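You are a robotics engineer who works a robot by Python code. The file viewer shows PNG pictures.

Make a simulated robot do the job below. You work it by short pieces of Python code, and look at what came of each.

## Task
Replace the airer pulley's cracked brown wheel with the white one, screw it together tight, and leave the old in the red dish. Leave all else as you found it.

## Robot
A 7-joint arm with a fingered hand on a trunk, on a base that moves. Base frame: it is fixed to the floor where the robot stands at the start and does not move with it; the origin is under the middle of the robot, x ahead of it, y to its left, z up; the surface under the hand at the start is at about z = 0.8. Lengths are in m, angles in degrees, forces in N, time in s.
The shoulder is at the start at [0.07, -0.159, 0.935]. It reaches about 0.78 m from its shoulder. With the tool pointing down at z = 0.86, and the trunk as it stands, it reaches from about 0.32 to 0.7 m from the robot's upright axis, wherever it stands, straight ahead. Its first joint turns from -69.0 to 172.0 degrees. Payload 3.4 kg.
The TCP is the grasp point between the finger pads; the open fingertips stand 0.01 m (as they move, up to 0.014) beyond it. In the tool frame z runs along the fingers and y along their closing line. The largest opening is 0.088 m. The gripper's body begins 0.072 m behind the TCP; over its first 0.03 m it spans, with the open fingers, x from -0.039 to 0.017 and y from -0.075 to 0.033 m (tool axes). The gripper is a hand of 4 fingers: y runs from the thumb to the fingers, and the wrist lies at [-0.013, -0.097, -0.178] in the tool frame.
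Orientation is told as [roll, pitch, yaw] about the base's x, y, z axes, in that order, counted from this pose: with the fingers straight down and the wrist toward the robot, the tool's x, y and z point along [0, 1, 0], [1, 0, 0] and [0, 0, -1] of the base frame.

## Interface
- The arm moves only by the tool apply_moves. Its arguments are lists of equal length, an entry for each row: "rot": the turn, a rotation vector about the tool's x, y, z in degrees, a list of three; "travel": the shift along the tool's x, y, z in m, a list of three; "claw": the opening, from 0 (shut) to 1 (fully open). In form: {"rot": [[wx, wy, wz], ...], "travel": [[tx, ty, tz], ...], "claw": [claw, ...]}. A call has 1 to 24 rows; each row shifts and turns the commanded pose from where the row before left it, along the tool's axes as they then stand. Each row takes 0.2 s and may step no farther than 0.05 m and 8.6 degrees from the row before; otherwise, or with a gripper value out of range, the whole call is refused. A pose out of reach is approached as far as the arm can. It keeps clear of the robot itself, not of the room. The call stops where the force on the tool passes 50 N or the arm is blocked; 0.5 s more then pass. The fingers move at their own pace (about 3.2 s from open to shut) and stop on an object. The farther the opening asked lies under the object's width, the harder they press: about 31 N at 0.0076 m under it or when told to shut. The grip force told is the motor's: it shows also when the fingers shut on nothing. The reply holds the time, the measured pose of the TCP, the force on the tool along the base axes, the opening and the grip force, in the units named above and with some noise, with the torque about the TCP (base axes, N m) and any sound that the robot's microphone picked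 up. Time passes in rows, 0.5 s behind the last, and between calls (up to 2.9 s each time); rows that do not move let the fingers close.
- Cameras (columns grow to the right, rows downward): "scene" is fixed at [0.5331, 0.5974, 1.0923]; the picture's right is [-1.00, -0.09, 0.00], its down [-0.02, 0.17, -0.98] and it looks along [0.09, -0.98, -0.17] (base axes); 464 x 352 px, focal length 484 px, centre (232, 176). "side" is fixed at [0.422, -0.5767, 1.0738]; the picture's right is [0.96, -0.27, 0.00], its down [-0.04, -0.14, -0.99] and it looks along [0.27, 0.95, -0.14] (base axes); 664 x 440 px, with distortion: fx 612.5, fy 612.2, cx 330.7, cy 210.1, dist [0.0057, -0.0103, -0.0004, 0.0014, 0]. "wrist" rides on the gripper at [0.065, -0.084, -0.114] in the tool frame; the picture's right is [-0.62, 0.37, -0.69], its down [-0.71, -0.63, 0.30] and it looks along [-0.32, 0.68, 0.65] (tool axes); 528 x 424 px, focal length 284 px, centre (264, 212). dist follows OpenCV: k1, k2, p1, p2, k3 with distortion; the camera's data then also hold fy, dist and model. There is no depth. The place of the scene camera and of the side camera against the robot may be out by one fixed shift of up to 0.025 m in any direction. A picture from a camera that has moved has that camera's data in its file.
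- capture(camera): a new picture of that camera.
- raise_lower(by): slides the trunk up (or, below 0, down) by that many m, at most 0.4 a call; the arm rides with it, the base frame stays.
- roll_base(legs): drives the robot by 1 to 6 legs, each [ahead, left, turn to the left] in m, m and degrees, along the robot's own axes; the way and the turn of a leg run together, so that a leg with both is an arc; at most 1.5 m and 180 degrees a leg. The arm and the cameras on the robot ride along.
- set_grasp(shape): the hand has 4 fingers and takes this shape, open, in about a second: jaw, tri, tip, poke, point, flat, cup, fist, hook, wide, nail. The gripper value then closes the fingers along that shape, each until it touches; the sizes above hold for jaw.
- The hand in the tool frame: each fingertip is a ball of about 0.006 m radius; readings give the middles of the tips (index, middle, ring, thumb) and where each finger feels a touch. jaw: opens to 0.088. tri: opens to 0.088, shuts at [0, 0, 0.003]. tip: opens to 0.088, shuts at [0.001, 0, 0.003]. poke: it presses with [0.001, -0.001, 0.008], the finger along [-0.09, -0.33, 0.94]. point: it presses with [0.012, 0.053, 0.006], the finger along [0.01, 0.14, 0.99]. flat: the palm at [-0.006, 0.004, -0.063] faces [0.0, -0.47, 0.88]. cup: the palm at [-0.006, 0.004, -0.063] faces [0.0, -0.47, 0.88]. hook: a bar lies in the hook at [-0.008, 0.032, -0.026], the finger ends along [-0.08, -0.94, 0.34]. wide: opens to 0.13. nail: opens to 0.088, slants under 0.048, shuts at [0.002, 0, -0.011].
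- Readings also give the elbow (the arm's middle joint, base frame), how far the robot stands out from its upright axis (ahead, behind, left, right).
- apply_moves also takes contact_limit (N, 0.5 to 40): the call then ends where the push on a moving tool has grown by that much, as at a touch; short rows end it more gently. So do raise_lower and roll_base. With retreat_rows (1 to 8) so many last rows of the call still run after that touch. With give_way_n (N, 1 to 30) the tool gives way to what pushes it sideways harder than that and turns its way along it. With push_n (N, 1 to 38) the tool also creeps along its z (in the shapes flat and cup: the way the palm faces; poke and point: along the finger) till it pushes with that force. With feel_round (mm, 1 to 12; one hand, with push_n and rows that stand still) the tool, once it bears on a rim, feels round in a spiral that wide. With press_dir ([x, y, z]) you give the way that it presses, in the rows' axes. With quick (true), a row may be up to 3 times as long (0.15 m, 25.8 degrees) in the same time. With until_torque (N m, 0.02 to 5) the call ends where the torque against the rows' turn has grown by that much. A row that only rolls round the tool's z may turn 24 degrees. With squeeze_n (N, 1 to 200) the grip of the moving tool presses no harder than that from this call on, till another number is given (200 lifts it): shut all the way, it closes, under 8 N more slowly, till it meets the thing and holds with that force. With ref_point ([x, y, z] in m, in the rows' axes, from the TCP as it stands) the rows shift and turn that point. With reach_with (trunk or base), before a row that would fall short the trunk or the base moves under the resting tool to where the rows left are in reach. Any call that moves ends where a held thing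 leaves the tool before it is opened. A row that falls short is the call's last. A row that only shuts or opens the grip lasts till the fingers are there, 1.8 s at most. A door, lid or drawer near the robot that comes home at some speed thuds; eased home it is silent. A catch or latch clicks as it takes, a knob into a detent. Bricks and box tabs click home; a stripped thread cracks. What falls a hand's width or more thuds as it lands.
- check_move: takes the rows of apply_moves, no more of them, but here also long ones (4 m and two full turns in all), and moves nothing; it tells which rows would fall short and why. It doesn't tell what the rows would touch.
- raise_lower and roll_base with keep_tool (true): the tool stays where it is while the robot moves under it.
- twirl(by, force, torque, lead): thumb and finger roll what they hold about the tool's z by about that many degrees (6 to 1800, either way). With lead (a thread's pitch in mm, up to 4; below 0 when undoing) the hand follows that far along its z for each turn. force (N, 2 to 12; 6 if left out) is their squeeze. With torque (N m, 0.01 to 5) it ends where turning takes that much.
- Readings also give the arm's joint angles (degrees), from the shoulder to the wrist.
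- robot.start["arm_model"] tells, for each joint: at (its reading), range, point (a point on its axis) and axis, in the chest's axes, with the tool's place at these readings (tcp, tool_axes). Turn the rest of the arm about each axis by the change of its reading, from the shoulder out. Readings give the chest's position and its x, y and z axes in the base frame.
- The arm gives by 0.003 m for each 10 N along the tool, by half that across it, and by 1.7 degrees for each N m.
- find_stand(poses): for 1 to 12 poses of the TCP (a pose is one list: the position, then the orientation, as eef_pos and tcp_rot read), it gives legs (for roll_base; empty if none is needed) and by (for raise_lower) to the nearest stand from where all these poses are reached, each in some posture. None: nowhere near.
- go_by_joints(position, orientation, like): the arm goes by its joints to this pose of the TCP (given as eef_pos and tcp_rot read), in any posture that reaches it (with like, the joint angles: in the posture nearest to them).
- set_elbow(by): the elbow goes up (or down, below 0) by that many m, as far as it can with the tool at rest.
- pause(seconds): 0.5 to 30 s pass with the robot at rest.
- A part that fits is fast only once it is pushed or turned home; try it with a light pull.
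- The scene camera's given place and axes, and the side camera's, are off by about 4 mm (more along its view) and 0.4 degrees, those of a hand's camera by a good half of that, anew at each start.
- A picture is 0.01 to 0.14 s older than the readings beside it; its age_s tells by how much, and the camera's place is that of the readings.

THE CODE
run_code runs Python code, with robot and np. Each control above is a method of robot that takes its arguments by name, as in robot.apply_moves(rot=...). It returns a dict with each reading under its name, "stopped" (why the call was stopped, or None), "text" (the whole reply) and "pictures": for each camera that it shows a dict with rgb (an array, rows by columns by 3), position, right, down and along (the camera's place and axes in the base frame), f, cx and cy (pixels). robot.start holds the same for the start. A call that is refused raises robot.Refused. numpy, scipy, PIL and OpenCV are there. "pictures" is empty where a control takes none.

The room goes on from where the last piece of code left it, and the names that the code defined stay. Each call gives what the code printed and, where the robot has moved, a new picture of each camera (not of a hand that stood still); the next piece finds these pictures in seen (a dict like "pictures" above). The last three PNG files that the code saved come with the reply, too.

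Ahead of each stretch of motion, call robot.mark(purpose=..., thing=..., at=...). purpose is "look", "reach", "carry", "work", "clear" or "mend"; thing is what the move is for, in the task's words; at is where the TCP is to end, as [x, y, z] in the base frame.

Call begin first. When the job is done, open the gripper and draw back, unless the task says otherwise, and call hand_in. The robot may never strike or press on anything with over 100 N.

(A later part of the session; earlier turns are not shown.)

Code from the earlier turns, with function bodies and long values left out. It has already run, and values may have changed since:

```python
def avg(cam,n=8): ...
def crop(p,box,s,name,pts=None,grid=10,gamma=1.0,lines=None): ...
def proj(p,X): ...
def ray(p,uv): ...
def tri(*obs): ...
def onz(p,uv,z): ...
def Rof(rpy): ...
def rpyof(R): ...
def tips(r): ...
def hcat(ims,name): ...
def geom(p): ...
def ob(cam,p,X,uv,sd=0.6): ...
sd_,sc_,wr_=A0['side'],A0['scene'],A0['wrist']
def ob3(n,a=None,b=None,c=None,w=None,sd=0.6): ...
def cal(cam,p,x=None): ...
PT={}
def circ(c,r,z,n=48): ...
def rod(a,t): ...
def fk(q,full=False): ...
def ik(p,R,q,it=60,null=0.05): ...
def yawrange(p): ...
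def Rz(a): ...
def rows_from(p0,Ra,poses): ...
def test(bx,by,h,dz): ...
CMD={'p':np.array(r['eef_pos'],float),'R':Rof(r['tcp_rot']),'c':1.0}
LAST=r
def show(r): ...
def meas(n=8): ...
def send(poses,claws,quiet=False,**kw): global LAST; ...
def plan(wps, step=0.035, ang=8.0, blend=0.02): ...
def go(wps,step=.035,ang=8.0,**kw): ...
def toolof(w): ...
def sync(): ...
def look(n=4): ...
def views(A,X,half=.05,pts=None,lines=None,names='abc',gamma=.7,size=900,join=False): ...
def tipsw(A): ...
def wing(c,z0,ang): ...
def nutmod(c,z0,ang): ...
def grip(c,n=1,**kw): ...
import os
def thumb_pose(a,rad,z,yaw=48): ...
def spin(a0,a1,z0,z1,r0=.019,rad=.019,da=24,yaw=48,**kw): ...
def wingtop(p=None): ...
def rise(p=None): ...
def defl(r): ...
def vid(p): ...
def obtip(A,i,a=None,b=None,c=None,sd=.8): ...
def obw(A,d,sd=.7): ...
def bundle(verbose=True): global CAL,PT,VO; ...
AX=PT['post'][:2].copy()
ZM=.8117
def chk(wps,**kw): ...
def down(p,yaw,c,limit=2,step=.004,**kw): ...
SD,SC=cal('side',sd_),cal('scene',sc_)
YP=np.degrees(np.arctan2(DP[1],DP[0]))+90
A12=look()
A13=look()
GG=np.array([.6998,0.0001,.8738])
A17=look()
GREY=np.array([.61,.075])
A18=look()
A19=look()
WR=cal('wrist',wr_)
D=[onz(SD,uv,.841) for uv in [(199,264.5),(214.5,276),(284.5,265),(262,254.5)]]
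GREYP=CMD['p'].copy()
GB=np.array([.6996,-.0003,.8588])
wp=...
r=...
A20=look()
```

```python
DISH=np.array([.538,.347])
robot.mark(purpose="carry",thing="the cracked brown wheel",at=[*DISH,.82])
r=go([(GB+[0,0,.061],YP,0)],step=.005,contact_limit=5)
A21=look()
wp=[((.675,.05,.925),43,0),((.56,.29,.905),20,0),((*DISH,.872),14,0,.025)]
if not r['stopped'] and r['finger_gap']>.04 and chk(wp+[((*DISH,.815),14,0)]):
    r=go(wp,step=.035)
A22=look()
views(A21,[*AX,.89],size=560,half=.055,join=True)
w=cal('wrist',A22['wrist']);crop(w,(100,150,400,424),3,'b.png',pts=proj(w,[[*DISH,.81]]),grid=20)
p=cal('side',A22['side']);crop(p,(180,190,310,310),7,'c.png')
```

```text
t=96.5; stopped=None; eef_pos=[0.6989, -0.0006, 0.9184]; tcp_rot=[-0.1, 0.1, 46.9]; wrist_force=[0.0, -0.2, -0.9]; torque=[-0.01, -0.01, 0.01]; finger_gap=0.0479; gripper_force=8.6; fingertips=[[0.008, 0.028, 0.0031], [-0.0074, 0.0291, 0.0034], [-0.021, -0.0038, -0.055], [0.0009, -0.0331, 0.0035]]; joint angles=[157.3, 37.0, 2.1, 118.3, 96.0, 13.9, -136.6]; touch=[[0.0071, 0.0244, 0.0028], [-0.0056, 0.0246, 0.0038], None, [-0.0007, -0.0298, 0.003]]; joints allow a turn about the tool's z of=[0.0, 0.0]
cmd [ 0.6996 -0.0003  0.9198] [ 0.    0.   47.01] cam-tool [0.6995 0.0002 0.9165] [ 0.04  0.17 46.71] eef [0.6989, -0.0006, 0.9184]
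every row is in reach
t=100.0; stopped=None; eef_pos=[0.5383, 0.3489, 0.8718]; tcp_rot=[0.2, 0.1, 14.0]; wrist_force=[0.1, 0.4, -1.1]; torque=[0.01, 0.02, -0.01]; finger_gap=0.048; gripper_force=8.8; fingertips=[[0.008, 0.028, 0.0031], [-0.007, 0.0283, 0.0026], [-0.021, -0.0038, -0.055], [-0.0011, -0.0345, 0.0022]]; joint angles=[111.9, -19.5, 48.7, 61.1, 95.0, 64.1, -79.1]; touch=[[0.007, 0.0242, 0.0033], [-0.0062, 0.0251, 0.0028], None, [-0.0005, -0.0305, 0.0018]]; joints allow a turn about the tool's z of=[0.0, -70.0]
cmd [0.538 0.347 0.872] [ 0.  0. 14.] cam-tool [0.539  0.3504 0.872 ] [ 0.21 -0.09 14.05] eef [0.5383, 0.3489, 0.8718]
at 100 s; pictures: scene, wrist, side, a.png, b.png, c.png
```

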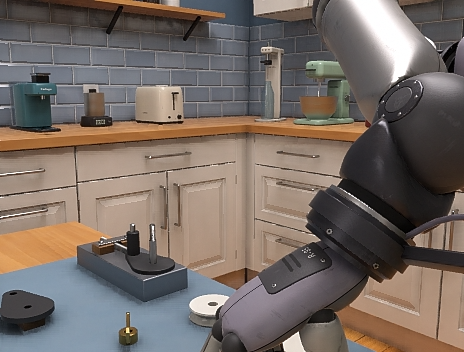

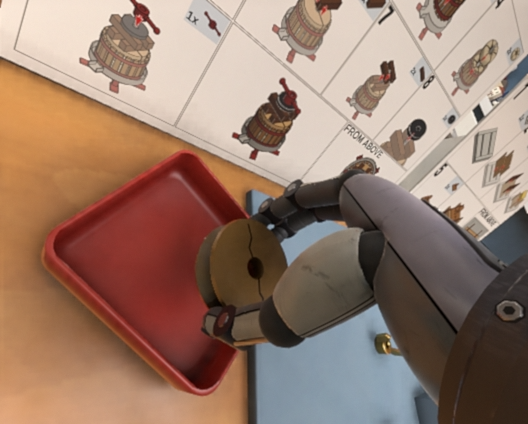

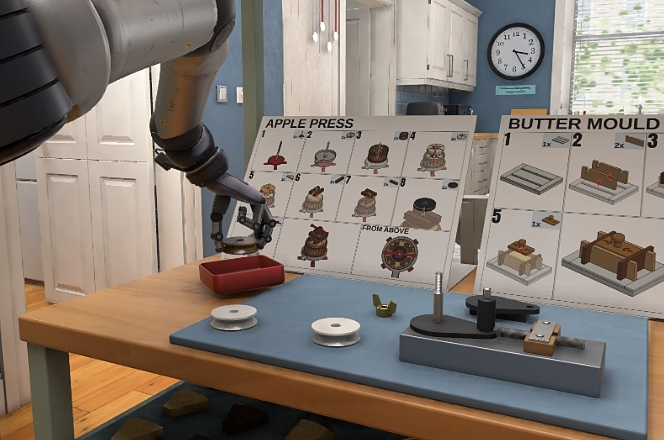

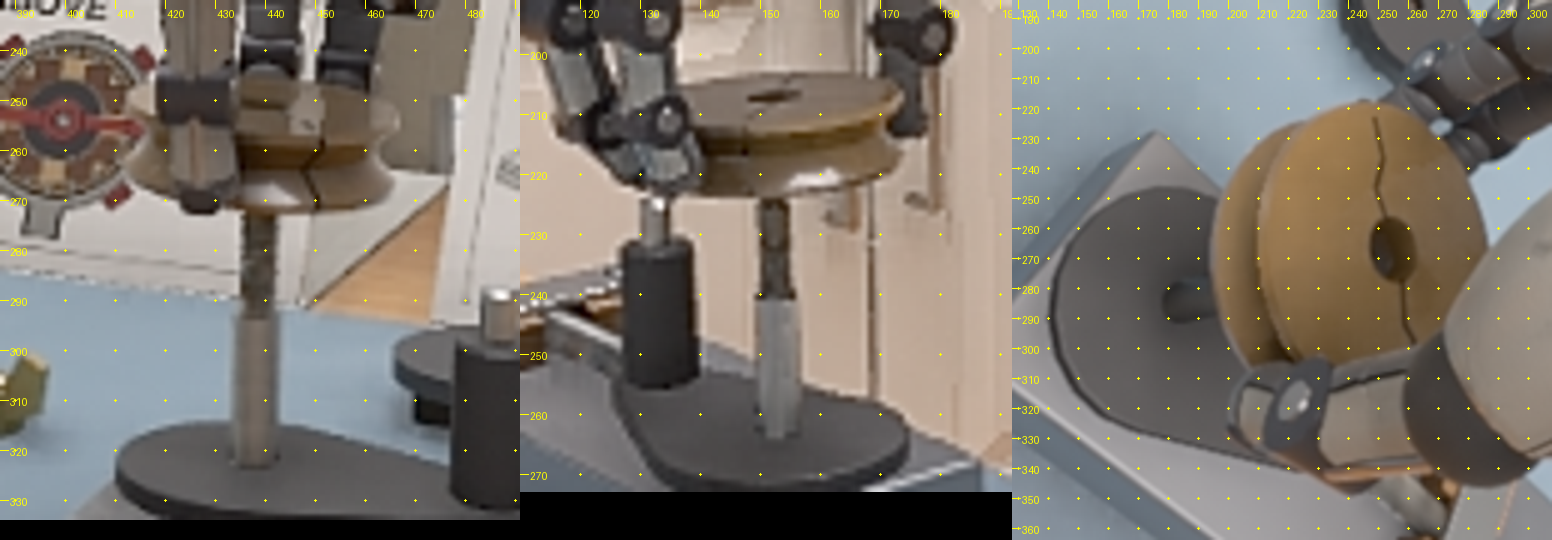

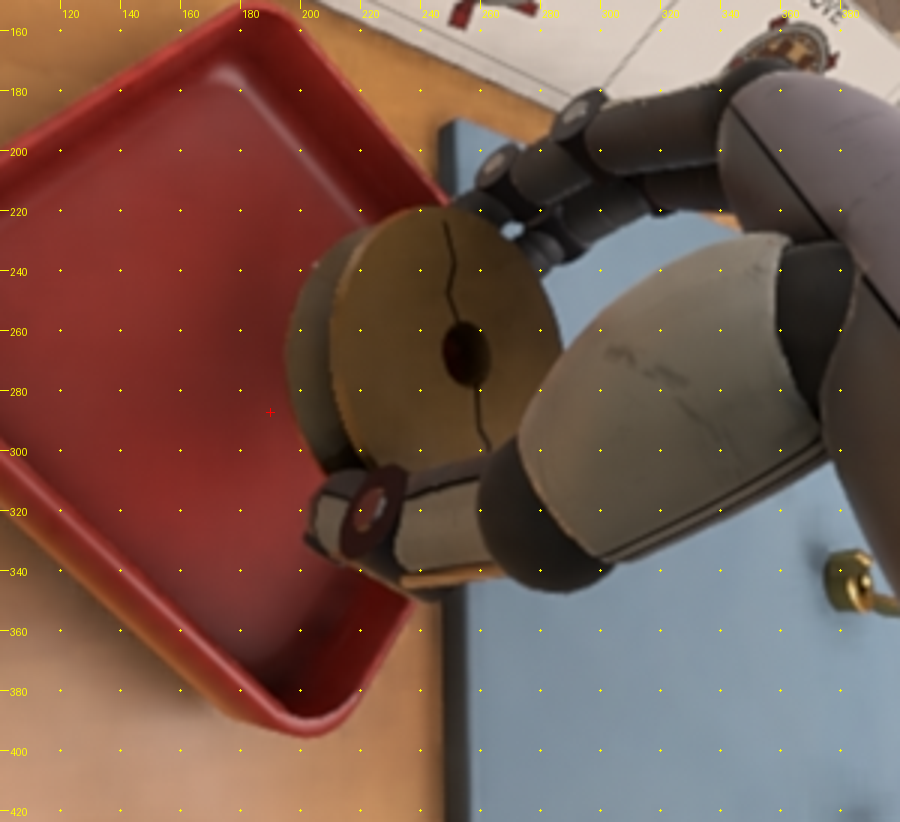

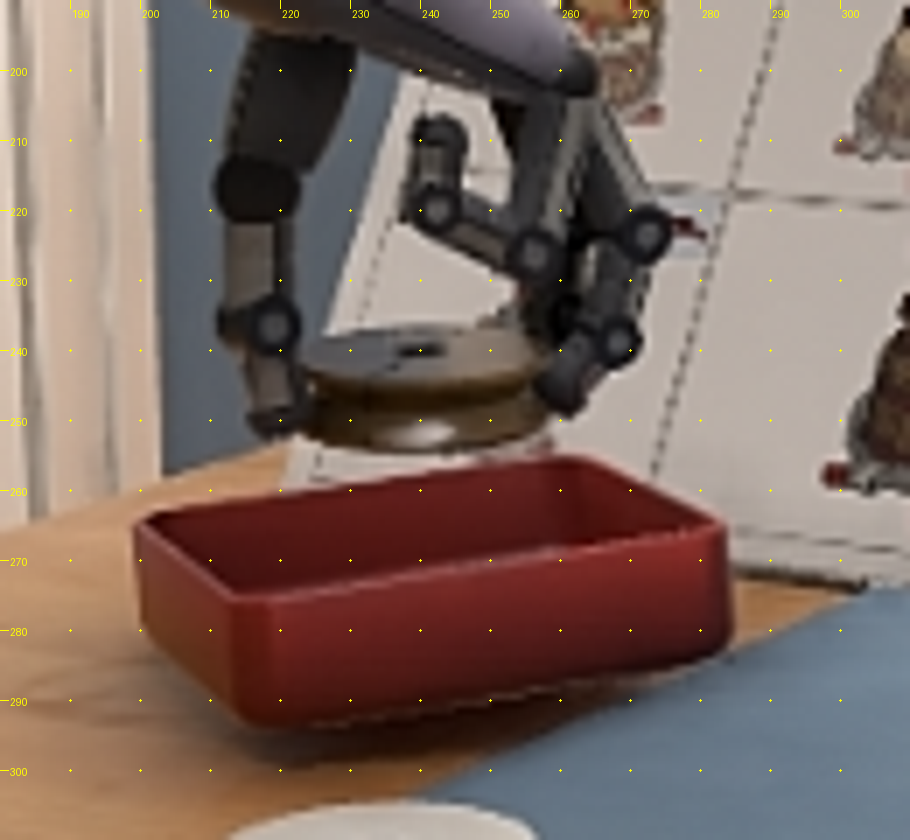

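```python
w=cal('wrist',A22['wrist'])
c1=tri((SD,(200.3,264)),(w,(46,243)));c2=tri((SD,(215.5,275.5)),(w,(203,395)),(WR,(8,156)));c4=tri((SD,(262,254.7)),(w,(186,151)));c3=tri((SD,(284,265)),(WR,(77,106)))
print(c1,c2,c3,c4,sep='\n');DC=np.array([c1[0],c2[0],c3[0],c4[0]]);print(DC.mean(0),np.degrees(np.arctan2(*(DC[3]-DC[0]+DC[2]-DC[1])[1::-1])))
print('board foot',[onz(w,uv,.803) for uv in [(0,58),(130,115),(250,172)]])
```

```text
(array([0.4805, 0.4139, 0.8304]), [array([ 0.2, -0. ]), array([-0.9,  0.5])])
(array([0.4956, 0.3029, 0.8364]), [array([0.5, 0.8]), array([2.6, 1.7]), array([-2.5, -0.8])])
(array([0.5965, 0.3147, 0.8432]), [array([-0.5,  0.4]), array([ 0.6, -0.4])])
(array([0.5813, 0.4288, 0.8352]), [array([-0.7,  0.7]), array([ 1.9, -1.1])])
[0.5385 0.3651 0.8363] 7.56237600845176
board foot [array([0.5248, 0.5238, 0.803 ]), array([0.58  , 0.4756, 0.803 ]), array([0.6663, 0.3931, 0.803 ])]
at 100 s; pictures: none, as the robot has not moved
```

```python
DISH=np.array([.5375,.362])
wp=[((*DISH,.852),45,0),((*DISH,.828),45,0,.012)]
if chk(wp+[((*DISH,.812),45,0)]):
    r=go(wp,step=.02,quiet=True)
    r=down((*DISH,.814),45,0,limit=1.8,step=.003)
A23=look()
w=cal('wrist',A23['wrist']);crop(w,(60,100,400,424),3,'b.png',grid=20)
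p=cal('side',A23['side']);crop(p,(180,190,310,310),7,'c.png')
```

```text
every row is in reach
t=104.2; stopped=stopped in row 5: the force on the tool changed by as much as was asked; the commanded pose now lies on the row's line, as far along as the tool got; eef_pos=[0.5375, 0.3632, 0.8211]; tcp_rot=[0.2, -0.1, 44.7]; wrist_force=[0.3, -0.8, 0.0]; torque=[-0.02, -0.03, -0.02]; finger_gap=0.0479; gripper_force=8.9; fingertips=[[0.008, 0.028, 0.0031], [-0.007, 0.0283, 0.0026], [-0.021, -0.0038, -0.055], [0.0014, -0.0343, 0.0018]]; joint angles=[105.3, -12.6, 48.5, 66.6, 82.0, 43.2, -97.7]; touch=[[0.0073, 0.0242, 0.003], [-0.0073, 0.0255, 0.0034], None, [0.0003, -0.0306, 0.0018]]; joints allow a turn about the tool's z of=[40.0, -40.0]; stopped in row 5=the force on the tool changed by as much as was asked; the commanded pose now lies on the row's line, as far along as the tool got
cmd [0.5375 0.362  0.8209] [ 0.  0. 45.] cam-tool [0.5376 0.3629 0.8207] [ 0.17 -0.21 44.58] eef [0.5375, 0.3632, 0.8211]
at 104 s; pictures: scene, wrist, side, b.png, c.png
```

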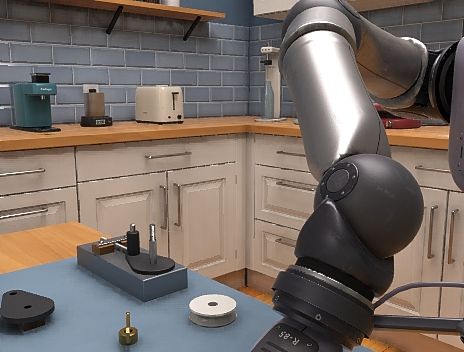

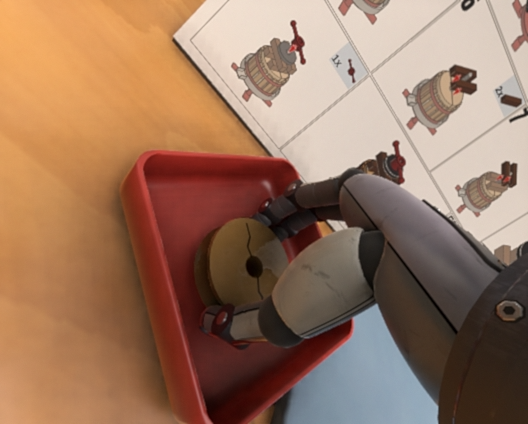

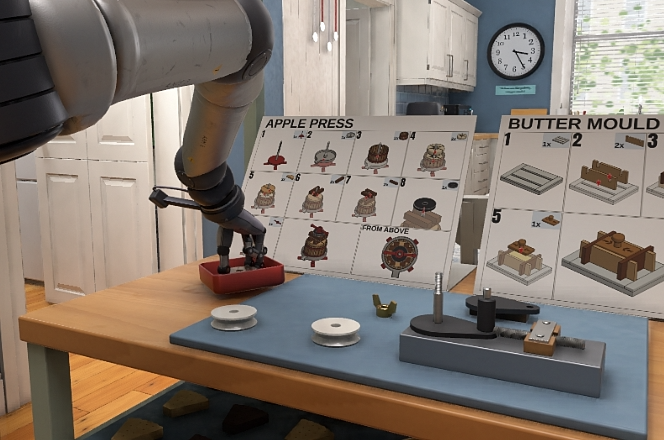

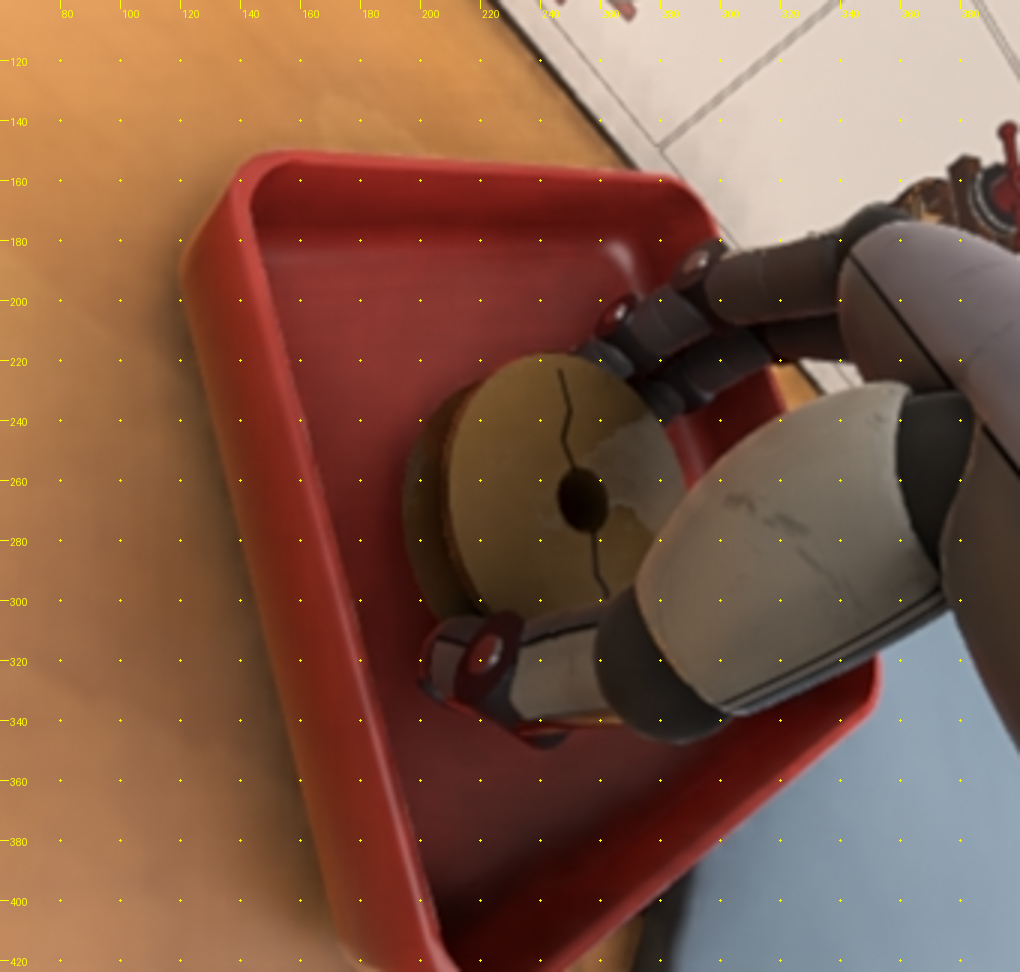

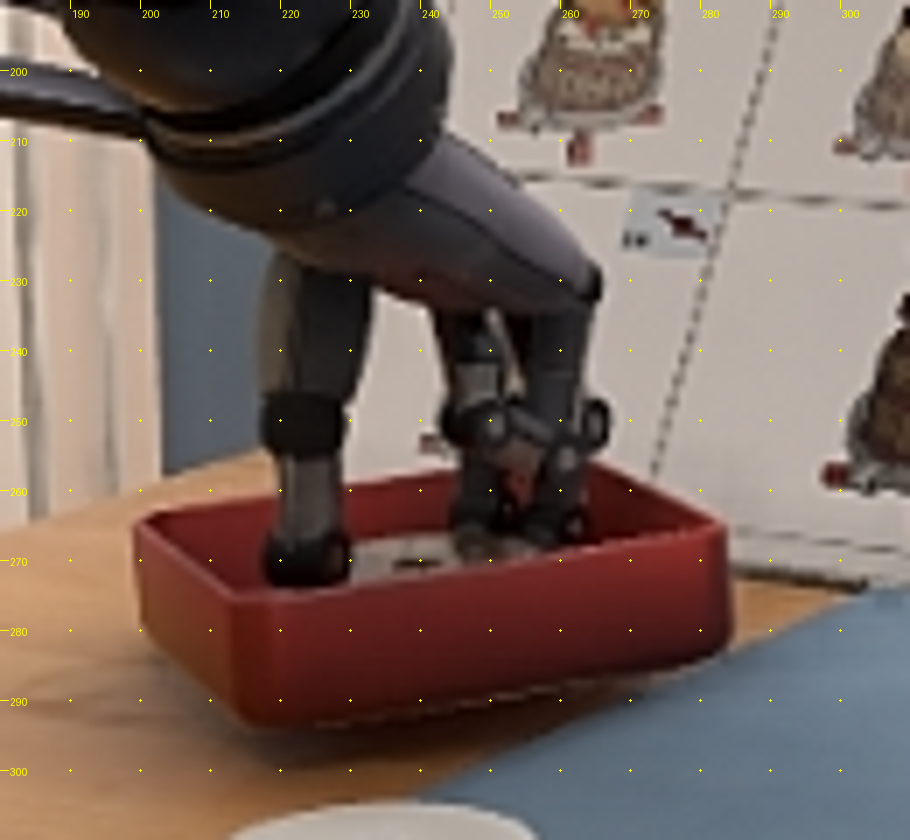

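```python
robot.mark(purpose="clear",thing="the cracked brown wheel",at=[*DISH,.865])
p0=CMD['p'].copy()
r=send([(p0+[0,0,.0005],CMD['R'])]*3,[.064/.088]*3,quiet=True)
RP=Rof([0,0,YP])
GW=np.array([*PT['white'][:2],.8230])+RP@[-.0003,.0005,0]
robot.mark(purpose="reach",thing="the white wheel",at=GW.tolist())
wp=[(p0+[0,0,.04],45,.064,.013),((.53,.32,.878),45,.068),((GW[0]+.004,GW[1]+.03,.87),YP,.07),((*GW[:2],.85),YP,.07,.02),(GW+[0,0,.006],YP,.07,.012),(GW,YP,.07,.005)]
if chk(wp): r=go(wp)
A24=look()
views(A24,[*GW[:2],.825],size=560,half=.055,join=True,lines=[circ(PT['white'],.0275,.8278)],pts=tipsw(A24))
p=cal('side',A24['side']);crop(p,(180,230,310,310),7,'c.png')
```

```text
every row is in reach
t=108.8; stopped=None; eef_pos=[0.5043, 0.1583, 0.8238]; tcp_rot=[-0.1, 0.0, 46.8]; wrist_force=[0.0, 0.4, -0.6]; torque=[-0.02, -0.01, 0.01]; finger_gap=0.068; gripper_force=0.0; fingertips=[[0.0087, 0.0407, 0.0022], [-0.0076, 0.04, 0.0033], [-0.0211, -0.0058, -0.0467], [0.0003, -0.0413, 0.0016]]; joint angles=[123.3, 13.9, 41.2, 126.1, 47.3, 48.8, -60.3]; joints allow a turn about the tool's z of=[330.0, -230.0]
cmd [0.5044 0.1572 0.823 ] [ 0.    0.   47.01] cam-tool [0.5047 0.1571 0.8221] [-0.05 -0.14 46.8 ] eef [0.5043, 0.1583, 0.8238]
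at 109 s; pictures: scene, wrist, side, a.png, c.png
```

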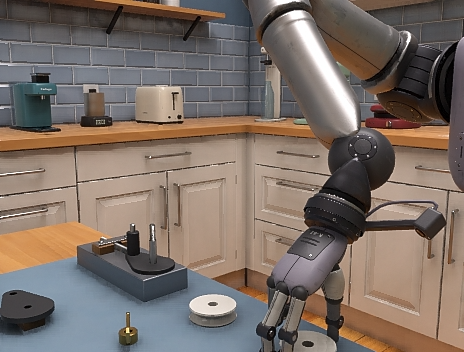

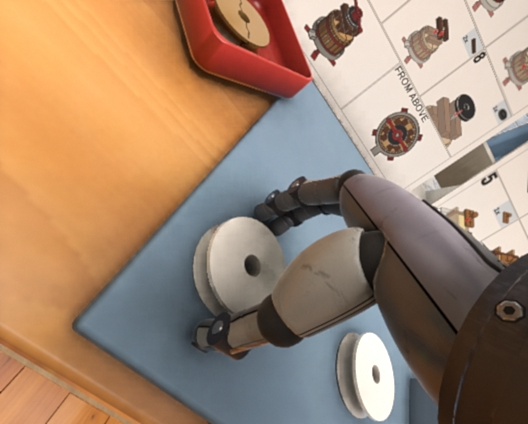

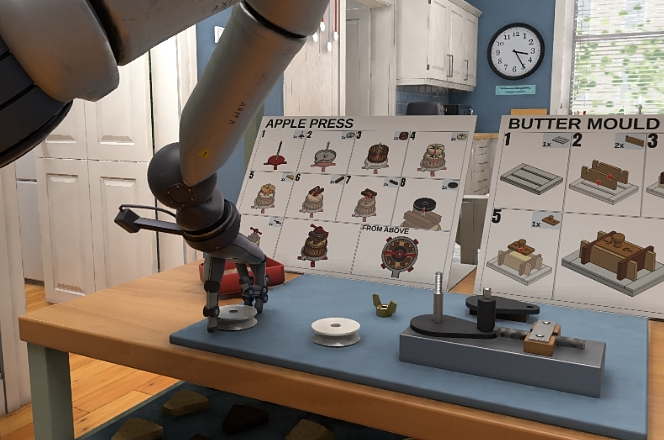

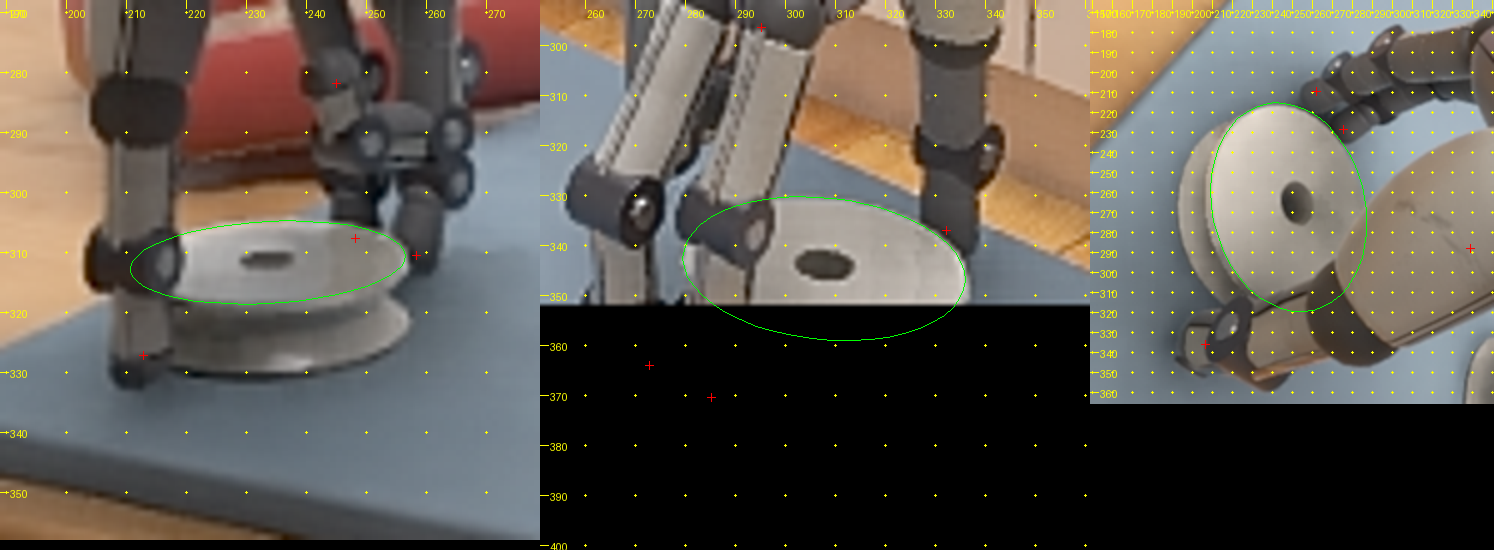

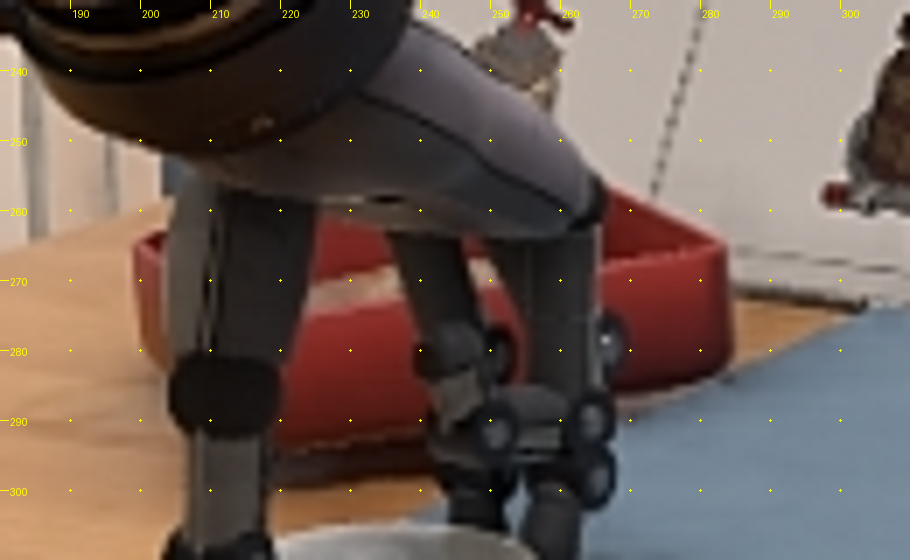

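```python
r=grip(0,squeeze_n=9)
robot.mark(purpose="carry",thing="the white wheel",at=GB.tolist())
wp=[(GW+[0,0,.02],YP,0,.012),((.56,.112,.895),YP,0),((.665,.027,.924),YP,0),((*GB[:2],.921),YP,0,.018),((*GB[:2],.917),YP,0,.006)]
if .04<r['finger_gap']<.058 and chk(wp): r=go(wp,step=.032)
A25=look()
i1=crop(SD|{'rgb':A24['side']['rgb']},(420,262,505,335),10,'b.png',pts=proj(SD,[PT['post'],PT['pin']]),gamma=.7)
i2=crop(SC|{'rgb':A24['scene']['rgb']},(120,215,170,275),12,'b.png',pts=proj(SC,[PT['post'],PT['pin']]),gamma=.7)
views(A25,[*AX,.905],size=620,half=.04,join=True)
hcat([i1,i2],'b.png')
```

```text
t=110.4; stopped=None; eef_pos=[0.5043, 0.1583, 0.8238]; tcp_rot=[-0.1, 0.0, 46.8]; wrist_force=[0.0, 0.3, 1.1]; torque=[-0.02, 0.01, -0.01]; finger_gap=0.0495; gripper_force=9.0; fingertips=[[0.0066, 0.0304, 0.0033], [-0.0063, 0.0304, 0.0031], [-0.0212, -0.0054, -0.0508], [0.0002, -0.0305, 0.003]]; joint angles=[123.3, 13.9, 41.2, 126.1, 47.3, 48.8, -60.3]; mean force=[-0.07, -0.05, -0.15]; touch=[[0.0064, 0.0263, 0.0035], [-0.0071, 0.0266, 0.0029], None, [0.0, -0.027, 0.0036]]; joints allow a turn about the tool's z of=[330.0, -230.0]
every row is in reach
t=114.2; stopped=None; eef_pos=[0.6987, -0.0006, 0.9177]; tcp_rot=[-0.1, 0.0, 46.8]; wrist_force=[-0.5, -0.8, -1.1]; torque=[0.01, -0.01, 0.04]; finger_gap=0.0495; gripper_force=8.9; fingertips=[[0.0066, 0.0304, 0.0033], [-0.0063, 0.0304, 0.0031], [-0.022, -0.0041, -0.0554], [0.0002, -0.0305, 0.003]]; joint angles=[156.7, 41.8, 5.0, 118.3, 90.6, 18.4, -134.3]; touch=[[0.0061, 0.0266, 0.0037], [-0.0067, 0.027, 0.0025], None, [0.0003, -0.0271, 0.0031]]; joints allow a turn about the tool's z of=[0.0, 0.0]
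cmd [ 0.6996 -0.0003  0.917 ] [ 0.    0.   47.01] cam-tool [ 0.6996 -0.0005  0.9167] [ 0.04 -0.1  46.66] eef [0.6987, -0.0006, 0.9177]
at 114 s; pictures: scene, wrist, side, a.png, b.png
```

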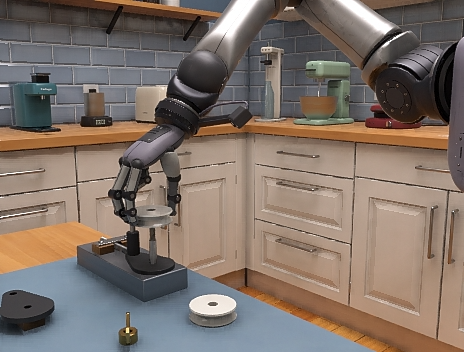

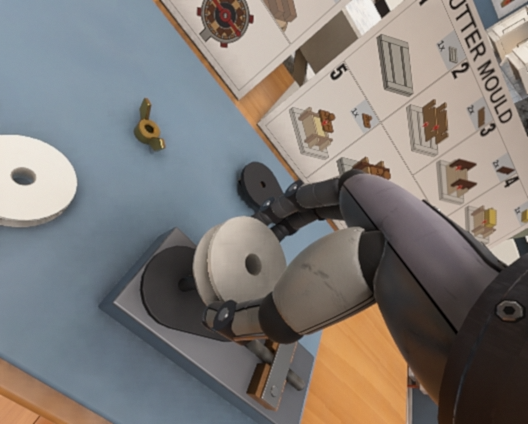

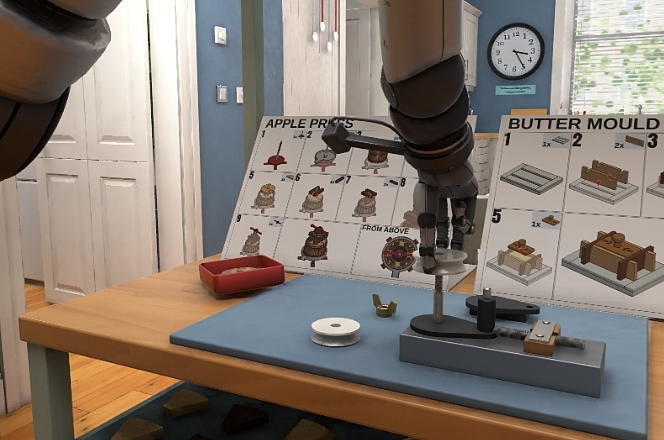

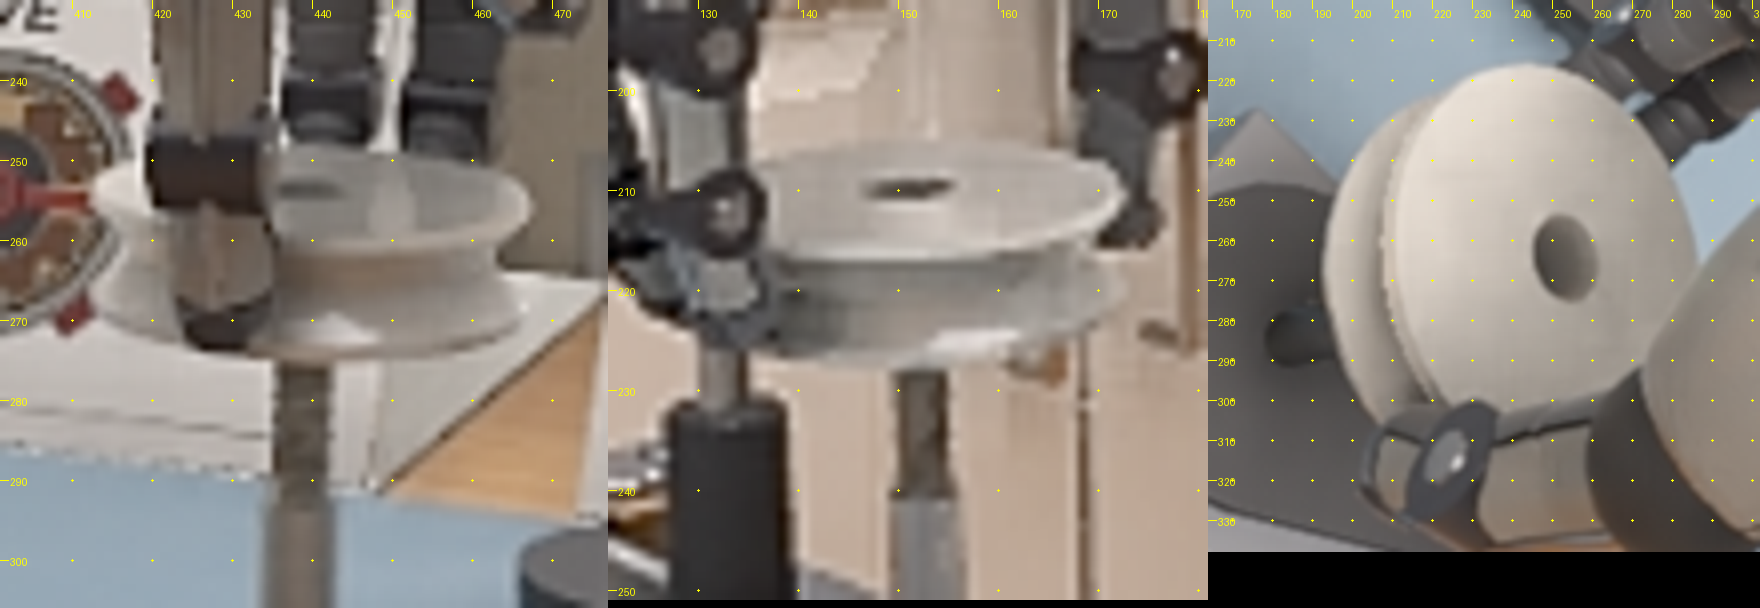

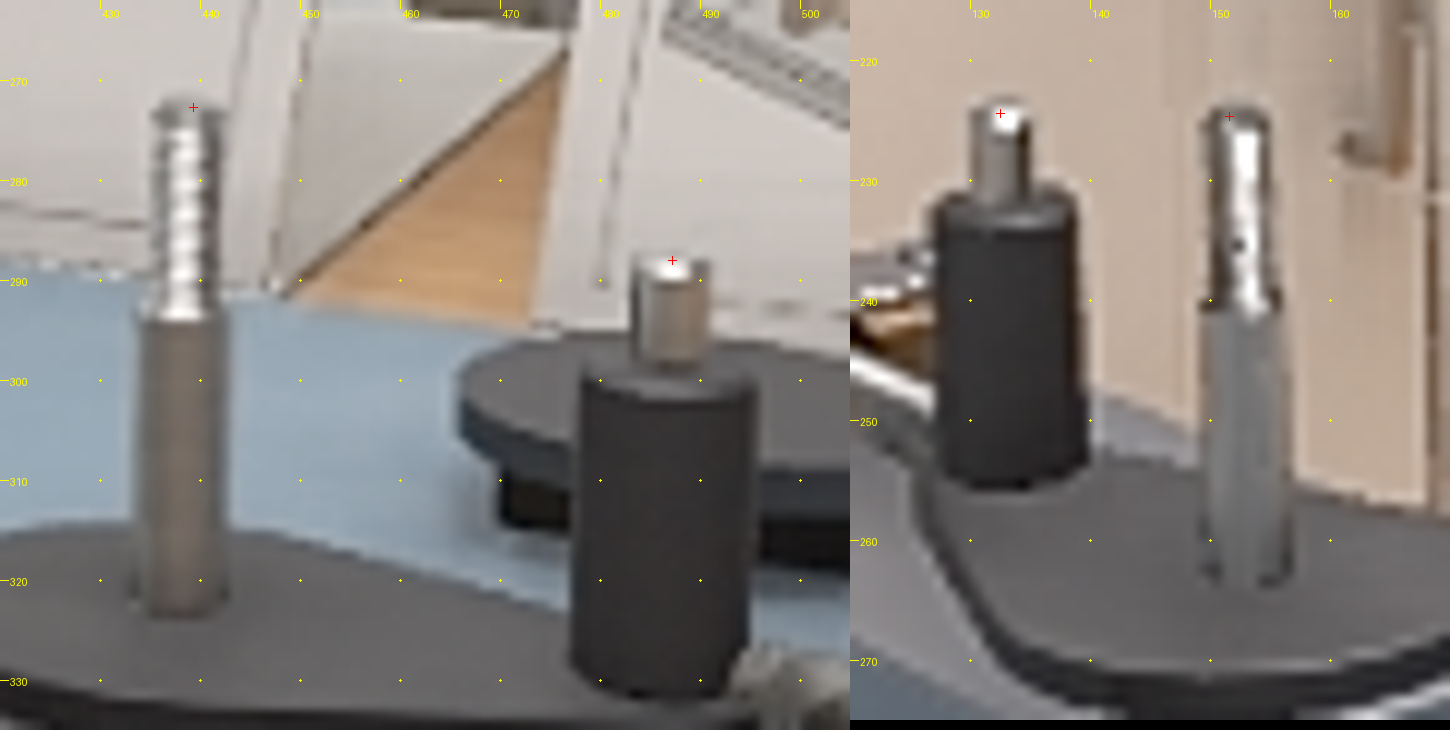

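```python
w=cal('wrist',A25['wrist'])
print('hole',tri((SD,(439.8,253.7)),(SC,(151,209.7)),(w,(253.3,264.3))),tri((SD,(439.8,253.7)),(SC,(151,209.7))))
print('base',tri((SD,(437.8,322)),(SC,(153.1,263)),(w,(184.3,284.5))),tri((SD,(437.8,322)),(SC,(153.1,263))))
print('top',tri((SD,(438.7,272.7)),(SC,(152.3,224.7))),tri((SD,(438.7,272.7)),(SC,(152.3,224.7)),(cal('wrist',A12['wrist']),(245.7,257.3)),(cal('wrist',A13['wrist']),(257.7,254.5))))
print('pin',tri((SD,(487.2,288.3)),(SC,(132.6,224.5))))
hcat([crop(A['wrist'],(160,205,300,320),4,'a.png',gamma=.6) for A in (A20,A21,A25)],'a.png')
```

```text
hole (array([ 0.6998, -0.0001,  0.921 ]), [array([ 0.3, -0.2]), array([-0., -0.]), array([-0.9, -0.1])]) (array([0.6996, 0.0001, 0.9208]), [array([ 0. , -0.1]), array([0.1, 0.1])])
base (array([ 0.6995, -0.0007,  0.8478]), [array([ 0.5, -0. ]), array([-0.1, -0.2]), array([-1.2, -0.3])]) (array([ 0.6991, -0.0001,  0.8477]), [array([ 0., -0.]), array([0., 0.])])
top (array([ 0.6987, -0.0001,  0.9007]), [array([-0.1,  0.1]), array([-0., -0.])]) (array([ 0.6993, -0.001 ,  0.9012]), [array([ 0.8, -0.3]), array([-0.3, -0.6]), array([-2. ,  0.6]), array([-1.4, -1. ])])
pin (array([ 0.7358, -0.0341,  0.8904]), [array([-0., -0.]), array([0., 0.])])
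at 114 s; pictures: a.png
```

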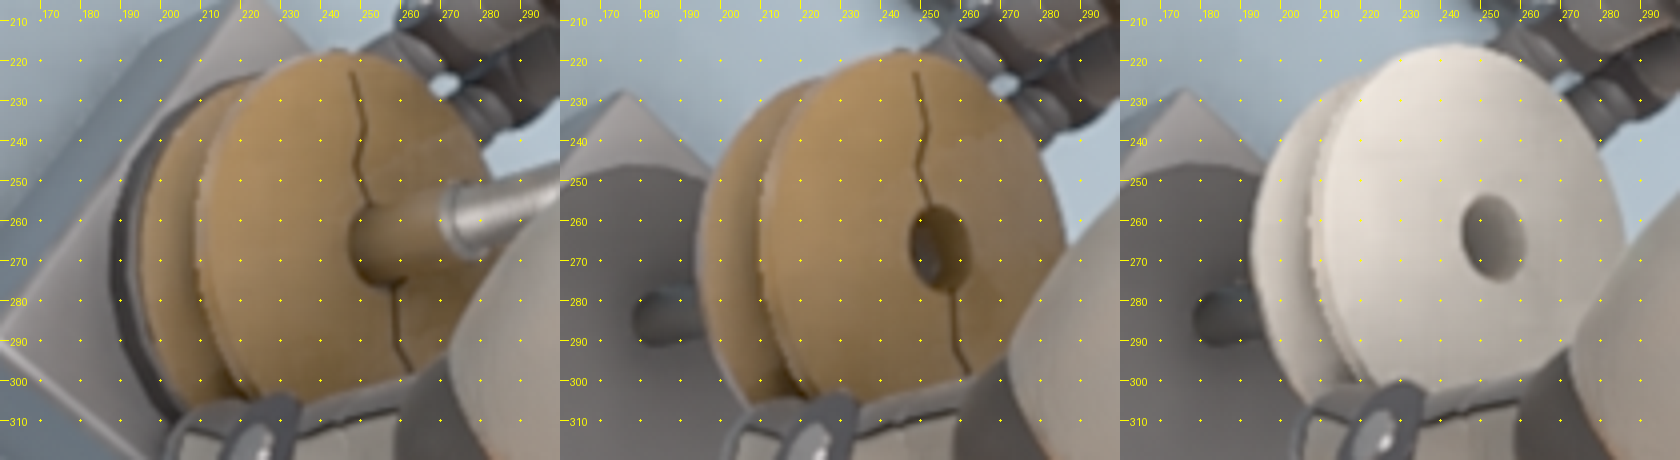

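```python
def slide(xy,z,yaw,c=0,limit=3,step=.004,R=None,**kw):
    R=Rof([0,0,yaw]) if R is None else R
    z0=CMD['p'][2];n=max(2,int(np.ceil((z0-z)/step)));ze=LAST['eef_pos'][2];zc=toolof(robot.capture(camera='wrist')['pictures']['wrist'])[0][2]
    ps=[(np.array([*xy,z0-min(.001,(z0-z)/3)]),R)]+[(np.array([*xy,z0+(z-z0)*k/n]),R) for k in range(1,n+1)]
    r=send(ps,[c/.088]*len(ps),contact_limit=limit,**kw)
    if r['stopped']:
        dz=(CMD['p'][2]-zc+r['eef_pos'][2]-ze)/2
        CMD['p']=np.array([*xy,z0+dz]);CMD['R']=R
    return r
GW2=GB[:2]+[-.0006,-.0007]
r=slide(GW2,.8565,YP)
A26=look()
views(A26,[*AX,CMD['p'][2]],size=620,half=.045,join=True)
```

```text
t=118.4; stopped=stopped in row 17: the force on the tool changed by as much as was asked; the commanded pose now lies on the row's line, as far along as the tool got; eef_pos=[0.6987, -0.0005, 0.8593]; tcp_rot=[-0.1, -0.1, 46.7]; wrist_force=[0.6, 0.7, 0.9]; torque=[0.01, -0.02, -0.02]; finger_gap=0.0495; gripper_force=9.0; fingertips=[[0.0066, 0.0304, 0.0033], [-0.0063, 0.0304, 0.0031], [-0.022, -0.0041, -0.0554], [0.0002, -0.0305, 0.003]]; joint angles=[145.3, 47.5, 9.3, 118.0, 63.1, 19.9, -113.2]; touch=[[0.0055, 0.0267, 0.0045], [-0.0072, 0.0271, 0.0034], None, [0.0004, -0.0279, 0.0033]]; joints allow a turn about the tool's z of=[360.0, -10.0]; stopped in row 17=the force on the tool changed by as much as was asked; the commanded pose now lies on the row's line, as far along as the tool got
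cmd [ 0.699  -0.001   0.8593] [ 0.    0.   47.01] cam-tool [ 0.6983 -0.0001  0.8597] [ 0.04 -0.14 46.75] eef [0.6987, -0.0005, 0.8593]
at 118 s; pictures: scene, wrist, side, a.png
```

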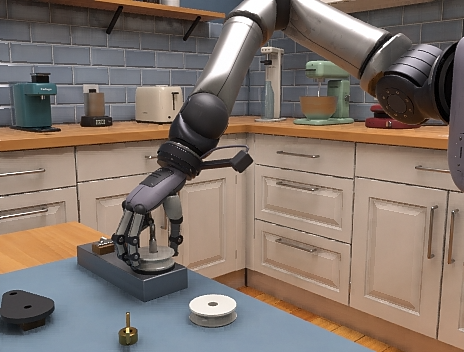

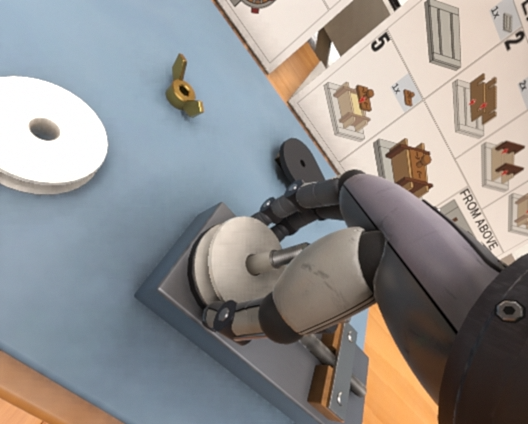

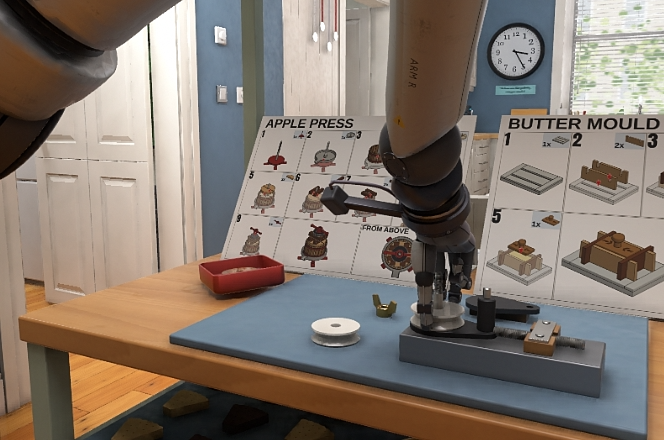

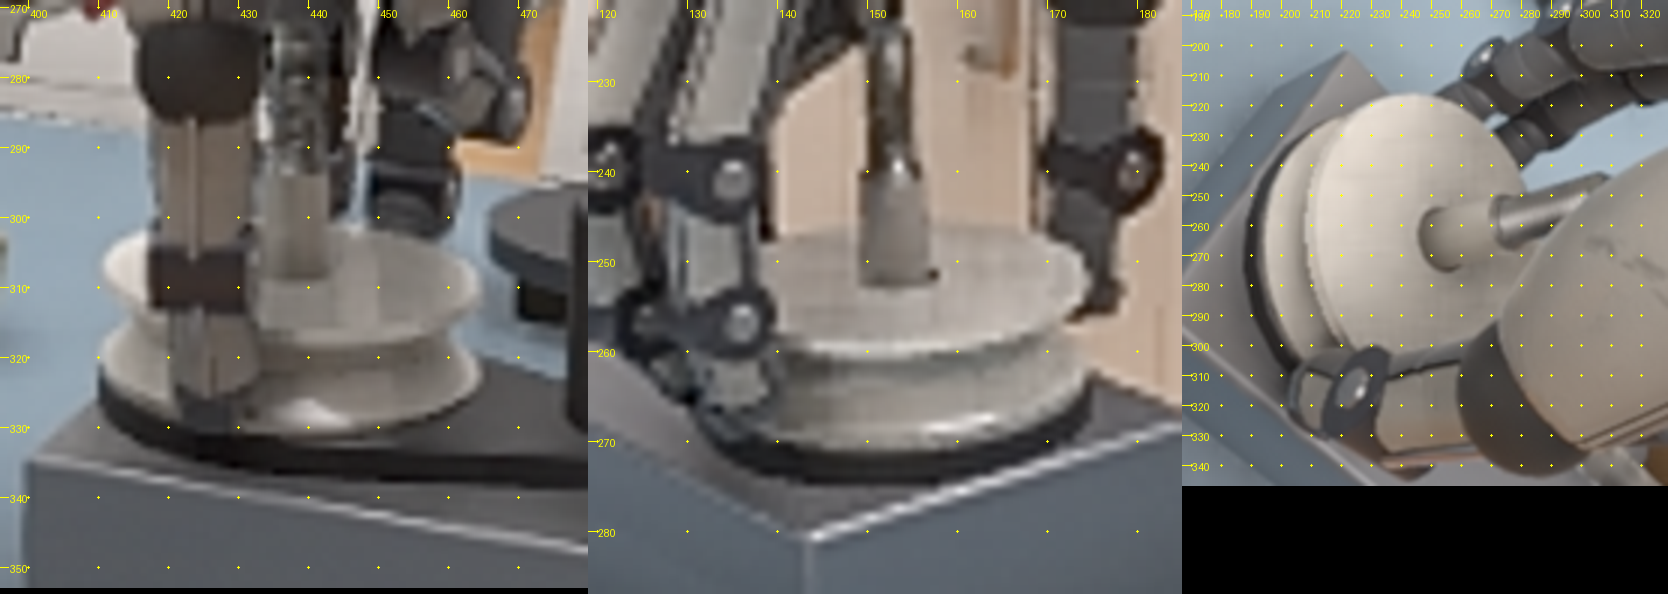

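```python
def darkc(p,uv,h=6,v=None):
    v=v or h;a=np.array(p['rgb']).astype(float).mean(2);u0,v0=int(uv[0]),int(uv[1])
    s=a[v0-v:v0+v+1,u0-h:u0+h+1];bg=np.percentile(s,70);lo=s.min()
    m=np.clip((bg-.25*(bg-lo)-s)/(.45*(bg-lo)),0,1);yy,xx=np.mgrid[-v:v+1,-h:h+1]
    return np.array([u0+.5+(m*xx).sum()/m.sum(),v0+.5+(m*yy).sum()/m.sum()])
a,b=darkc(A26['side'],(335.8,325.2),8,4),darkc(A26['scene'],(212.7,303.8),8,4);c=darkc(A26['wrist'],(44,129),24,18)
G2,e=tri((SD,a),(SC,b),(cal('wrist',A26['wrist']),c));print(a,b,c,G2,e)
assert np.linalg.norm(G2[:2]-GREY)<.004
robot.mark(purpose="clear",thing="the white wheel",at=[*GW2,.91])
p0=CMD['p'].copy()
r=send([(p0,CMD['R'])]*3,[.068/.088]*3,quiet=True)
GG2=np.array([*G2[:2],.8228])+RP@[-.0003,.0005,0]
robot.mark(purpose="reach",thing="the pulley's upper wheel",at=GG2.tolist())
wp=[(p0+[0,0,.042],YP,.07,.016),((GB[0]-.022,GB[1]+.018,.916),YP,.07),((.63,.058,.895),YP,.07),((*GG2[:2],.85),YP,.07,.025),(GG2+[0,0,.006],YP,.07,.012),(GG2,YP,.07,.005)]
if chk(wp): r=go(wp)
A27=look()
views(A27,[*GG2[:2],.825],size=560,half=.055,join=True,pts=tipsw(A27))
```

```text
[335.8196 325.4869] [212.9187 304.0819] [ 44.0054 130.2323] [0.6096 0.0746 0.8275] [array([0.3, 0. ]), array([-0.5, -0.1]), array([-2.7, -0.7])]
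every row is in reach
t=122.9; stopped=None; eef_pos=[0.6098, 0.0757, 0.8233]; tcp_rot=[-0.1, -0.1, 46.8]; wrist_force=[1.7, -0.4, -0.2]; torque=[0.02, -0.01, 0.0]; finger_gap=0.0705; gripper_force=0.0; fingertips=[[0.0078, 0.0405, 0.0042], [-0.0068, 0.0398, 0.0028], [-0.021, -0.0061, -0.0477], [-0.0004, -0.0414, 0.0032]]; joint angles=[128.0, 38.5, 27.8, 126.0, 40.4, 37.2, -79.7]; joints allow a turn about the tool's z of=[350.0, -210.0]
cmd [0.6102 0.0747 0.8228] [ 0.    0.   47.01] cam-tool [0.6093 0.075  0.8224] [-0.01 -0.11 46.68] eef [0.6098, 0.0757, 0.8233]
at 123 s; pictures: scene, wrist, side, a.png
```

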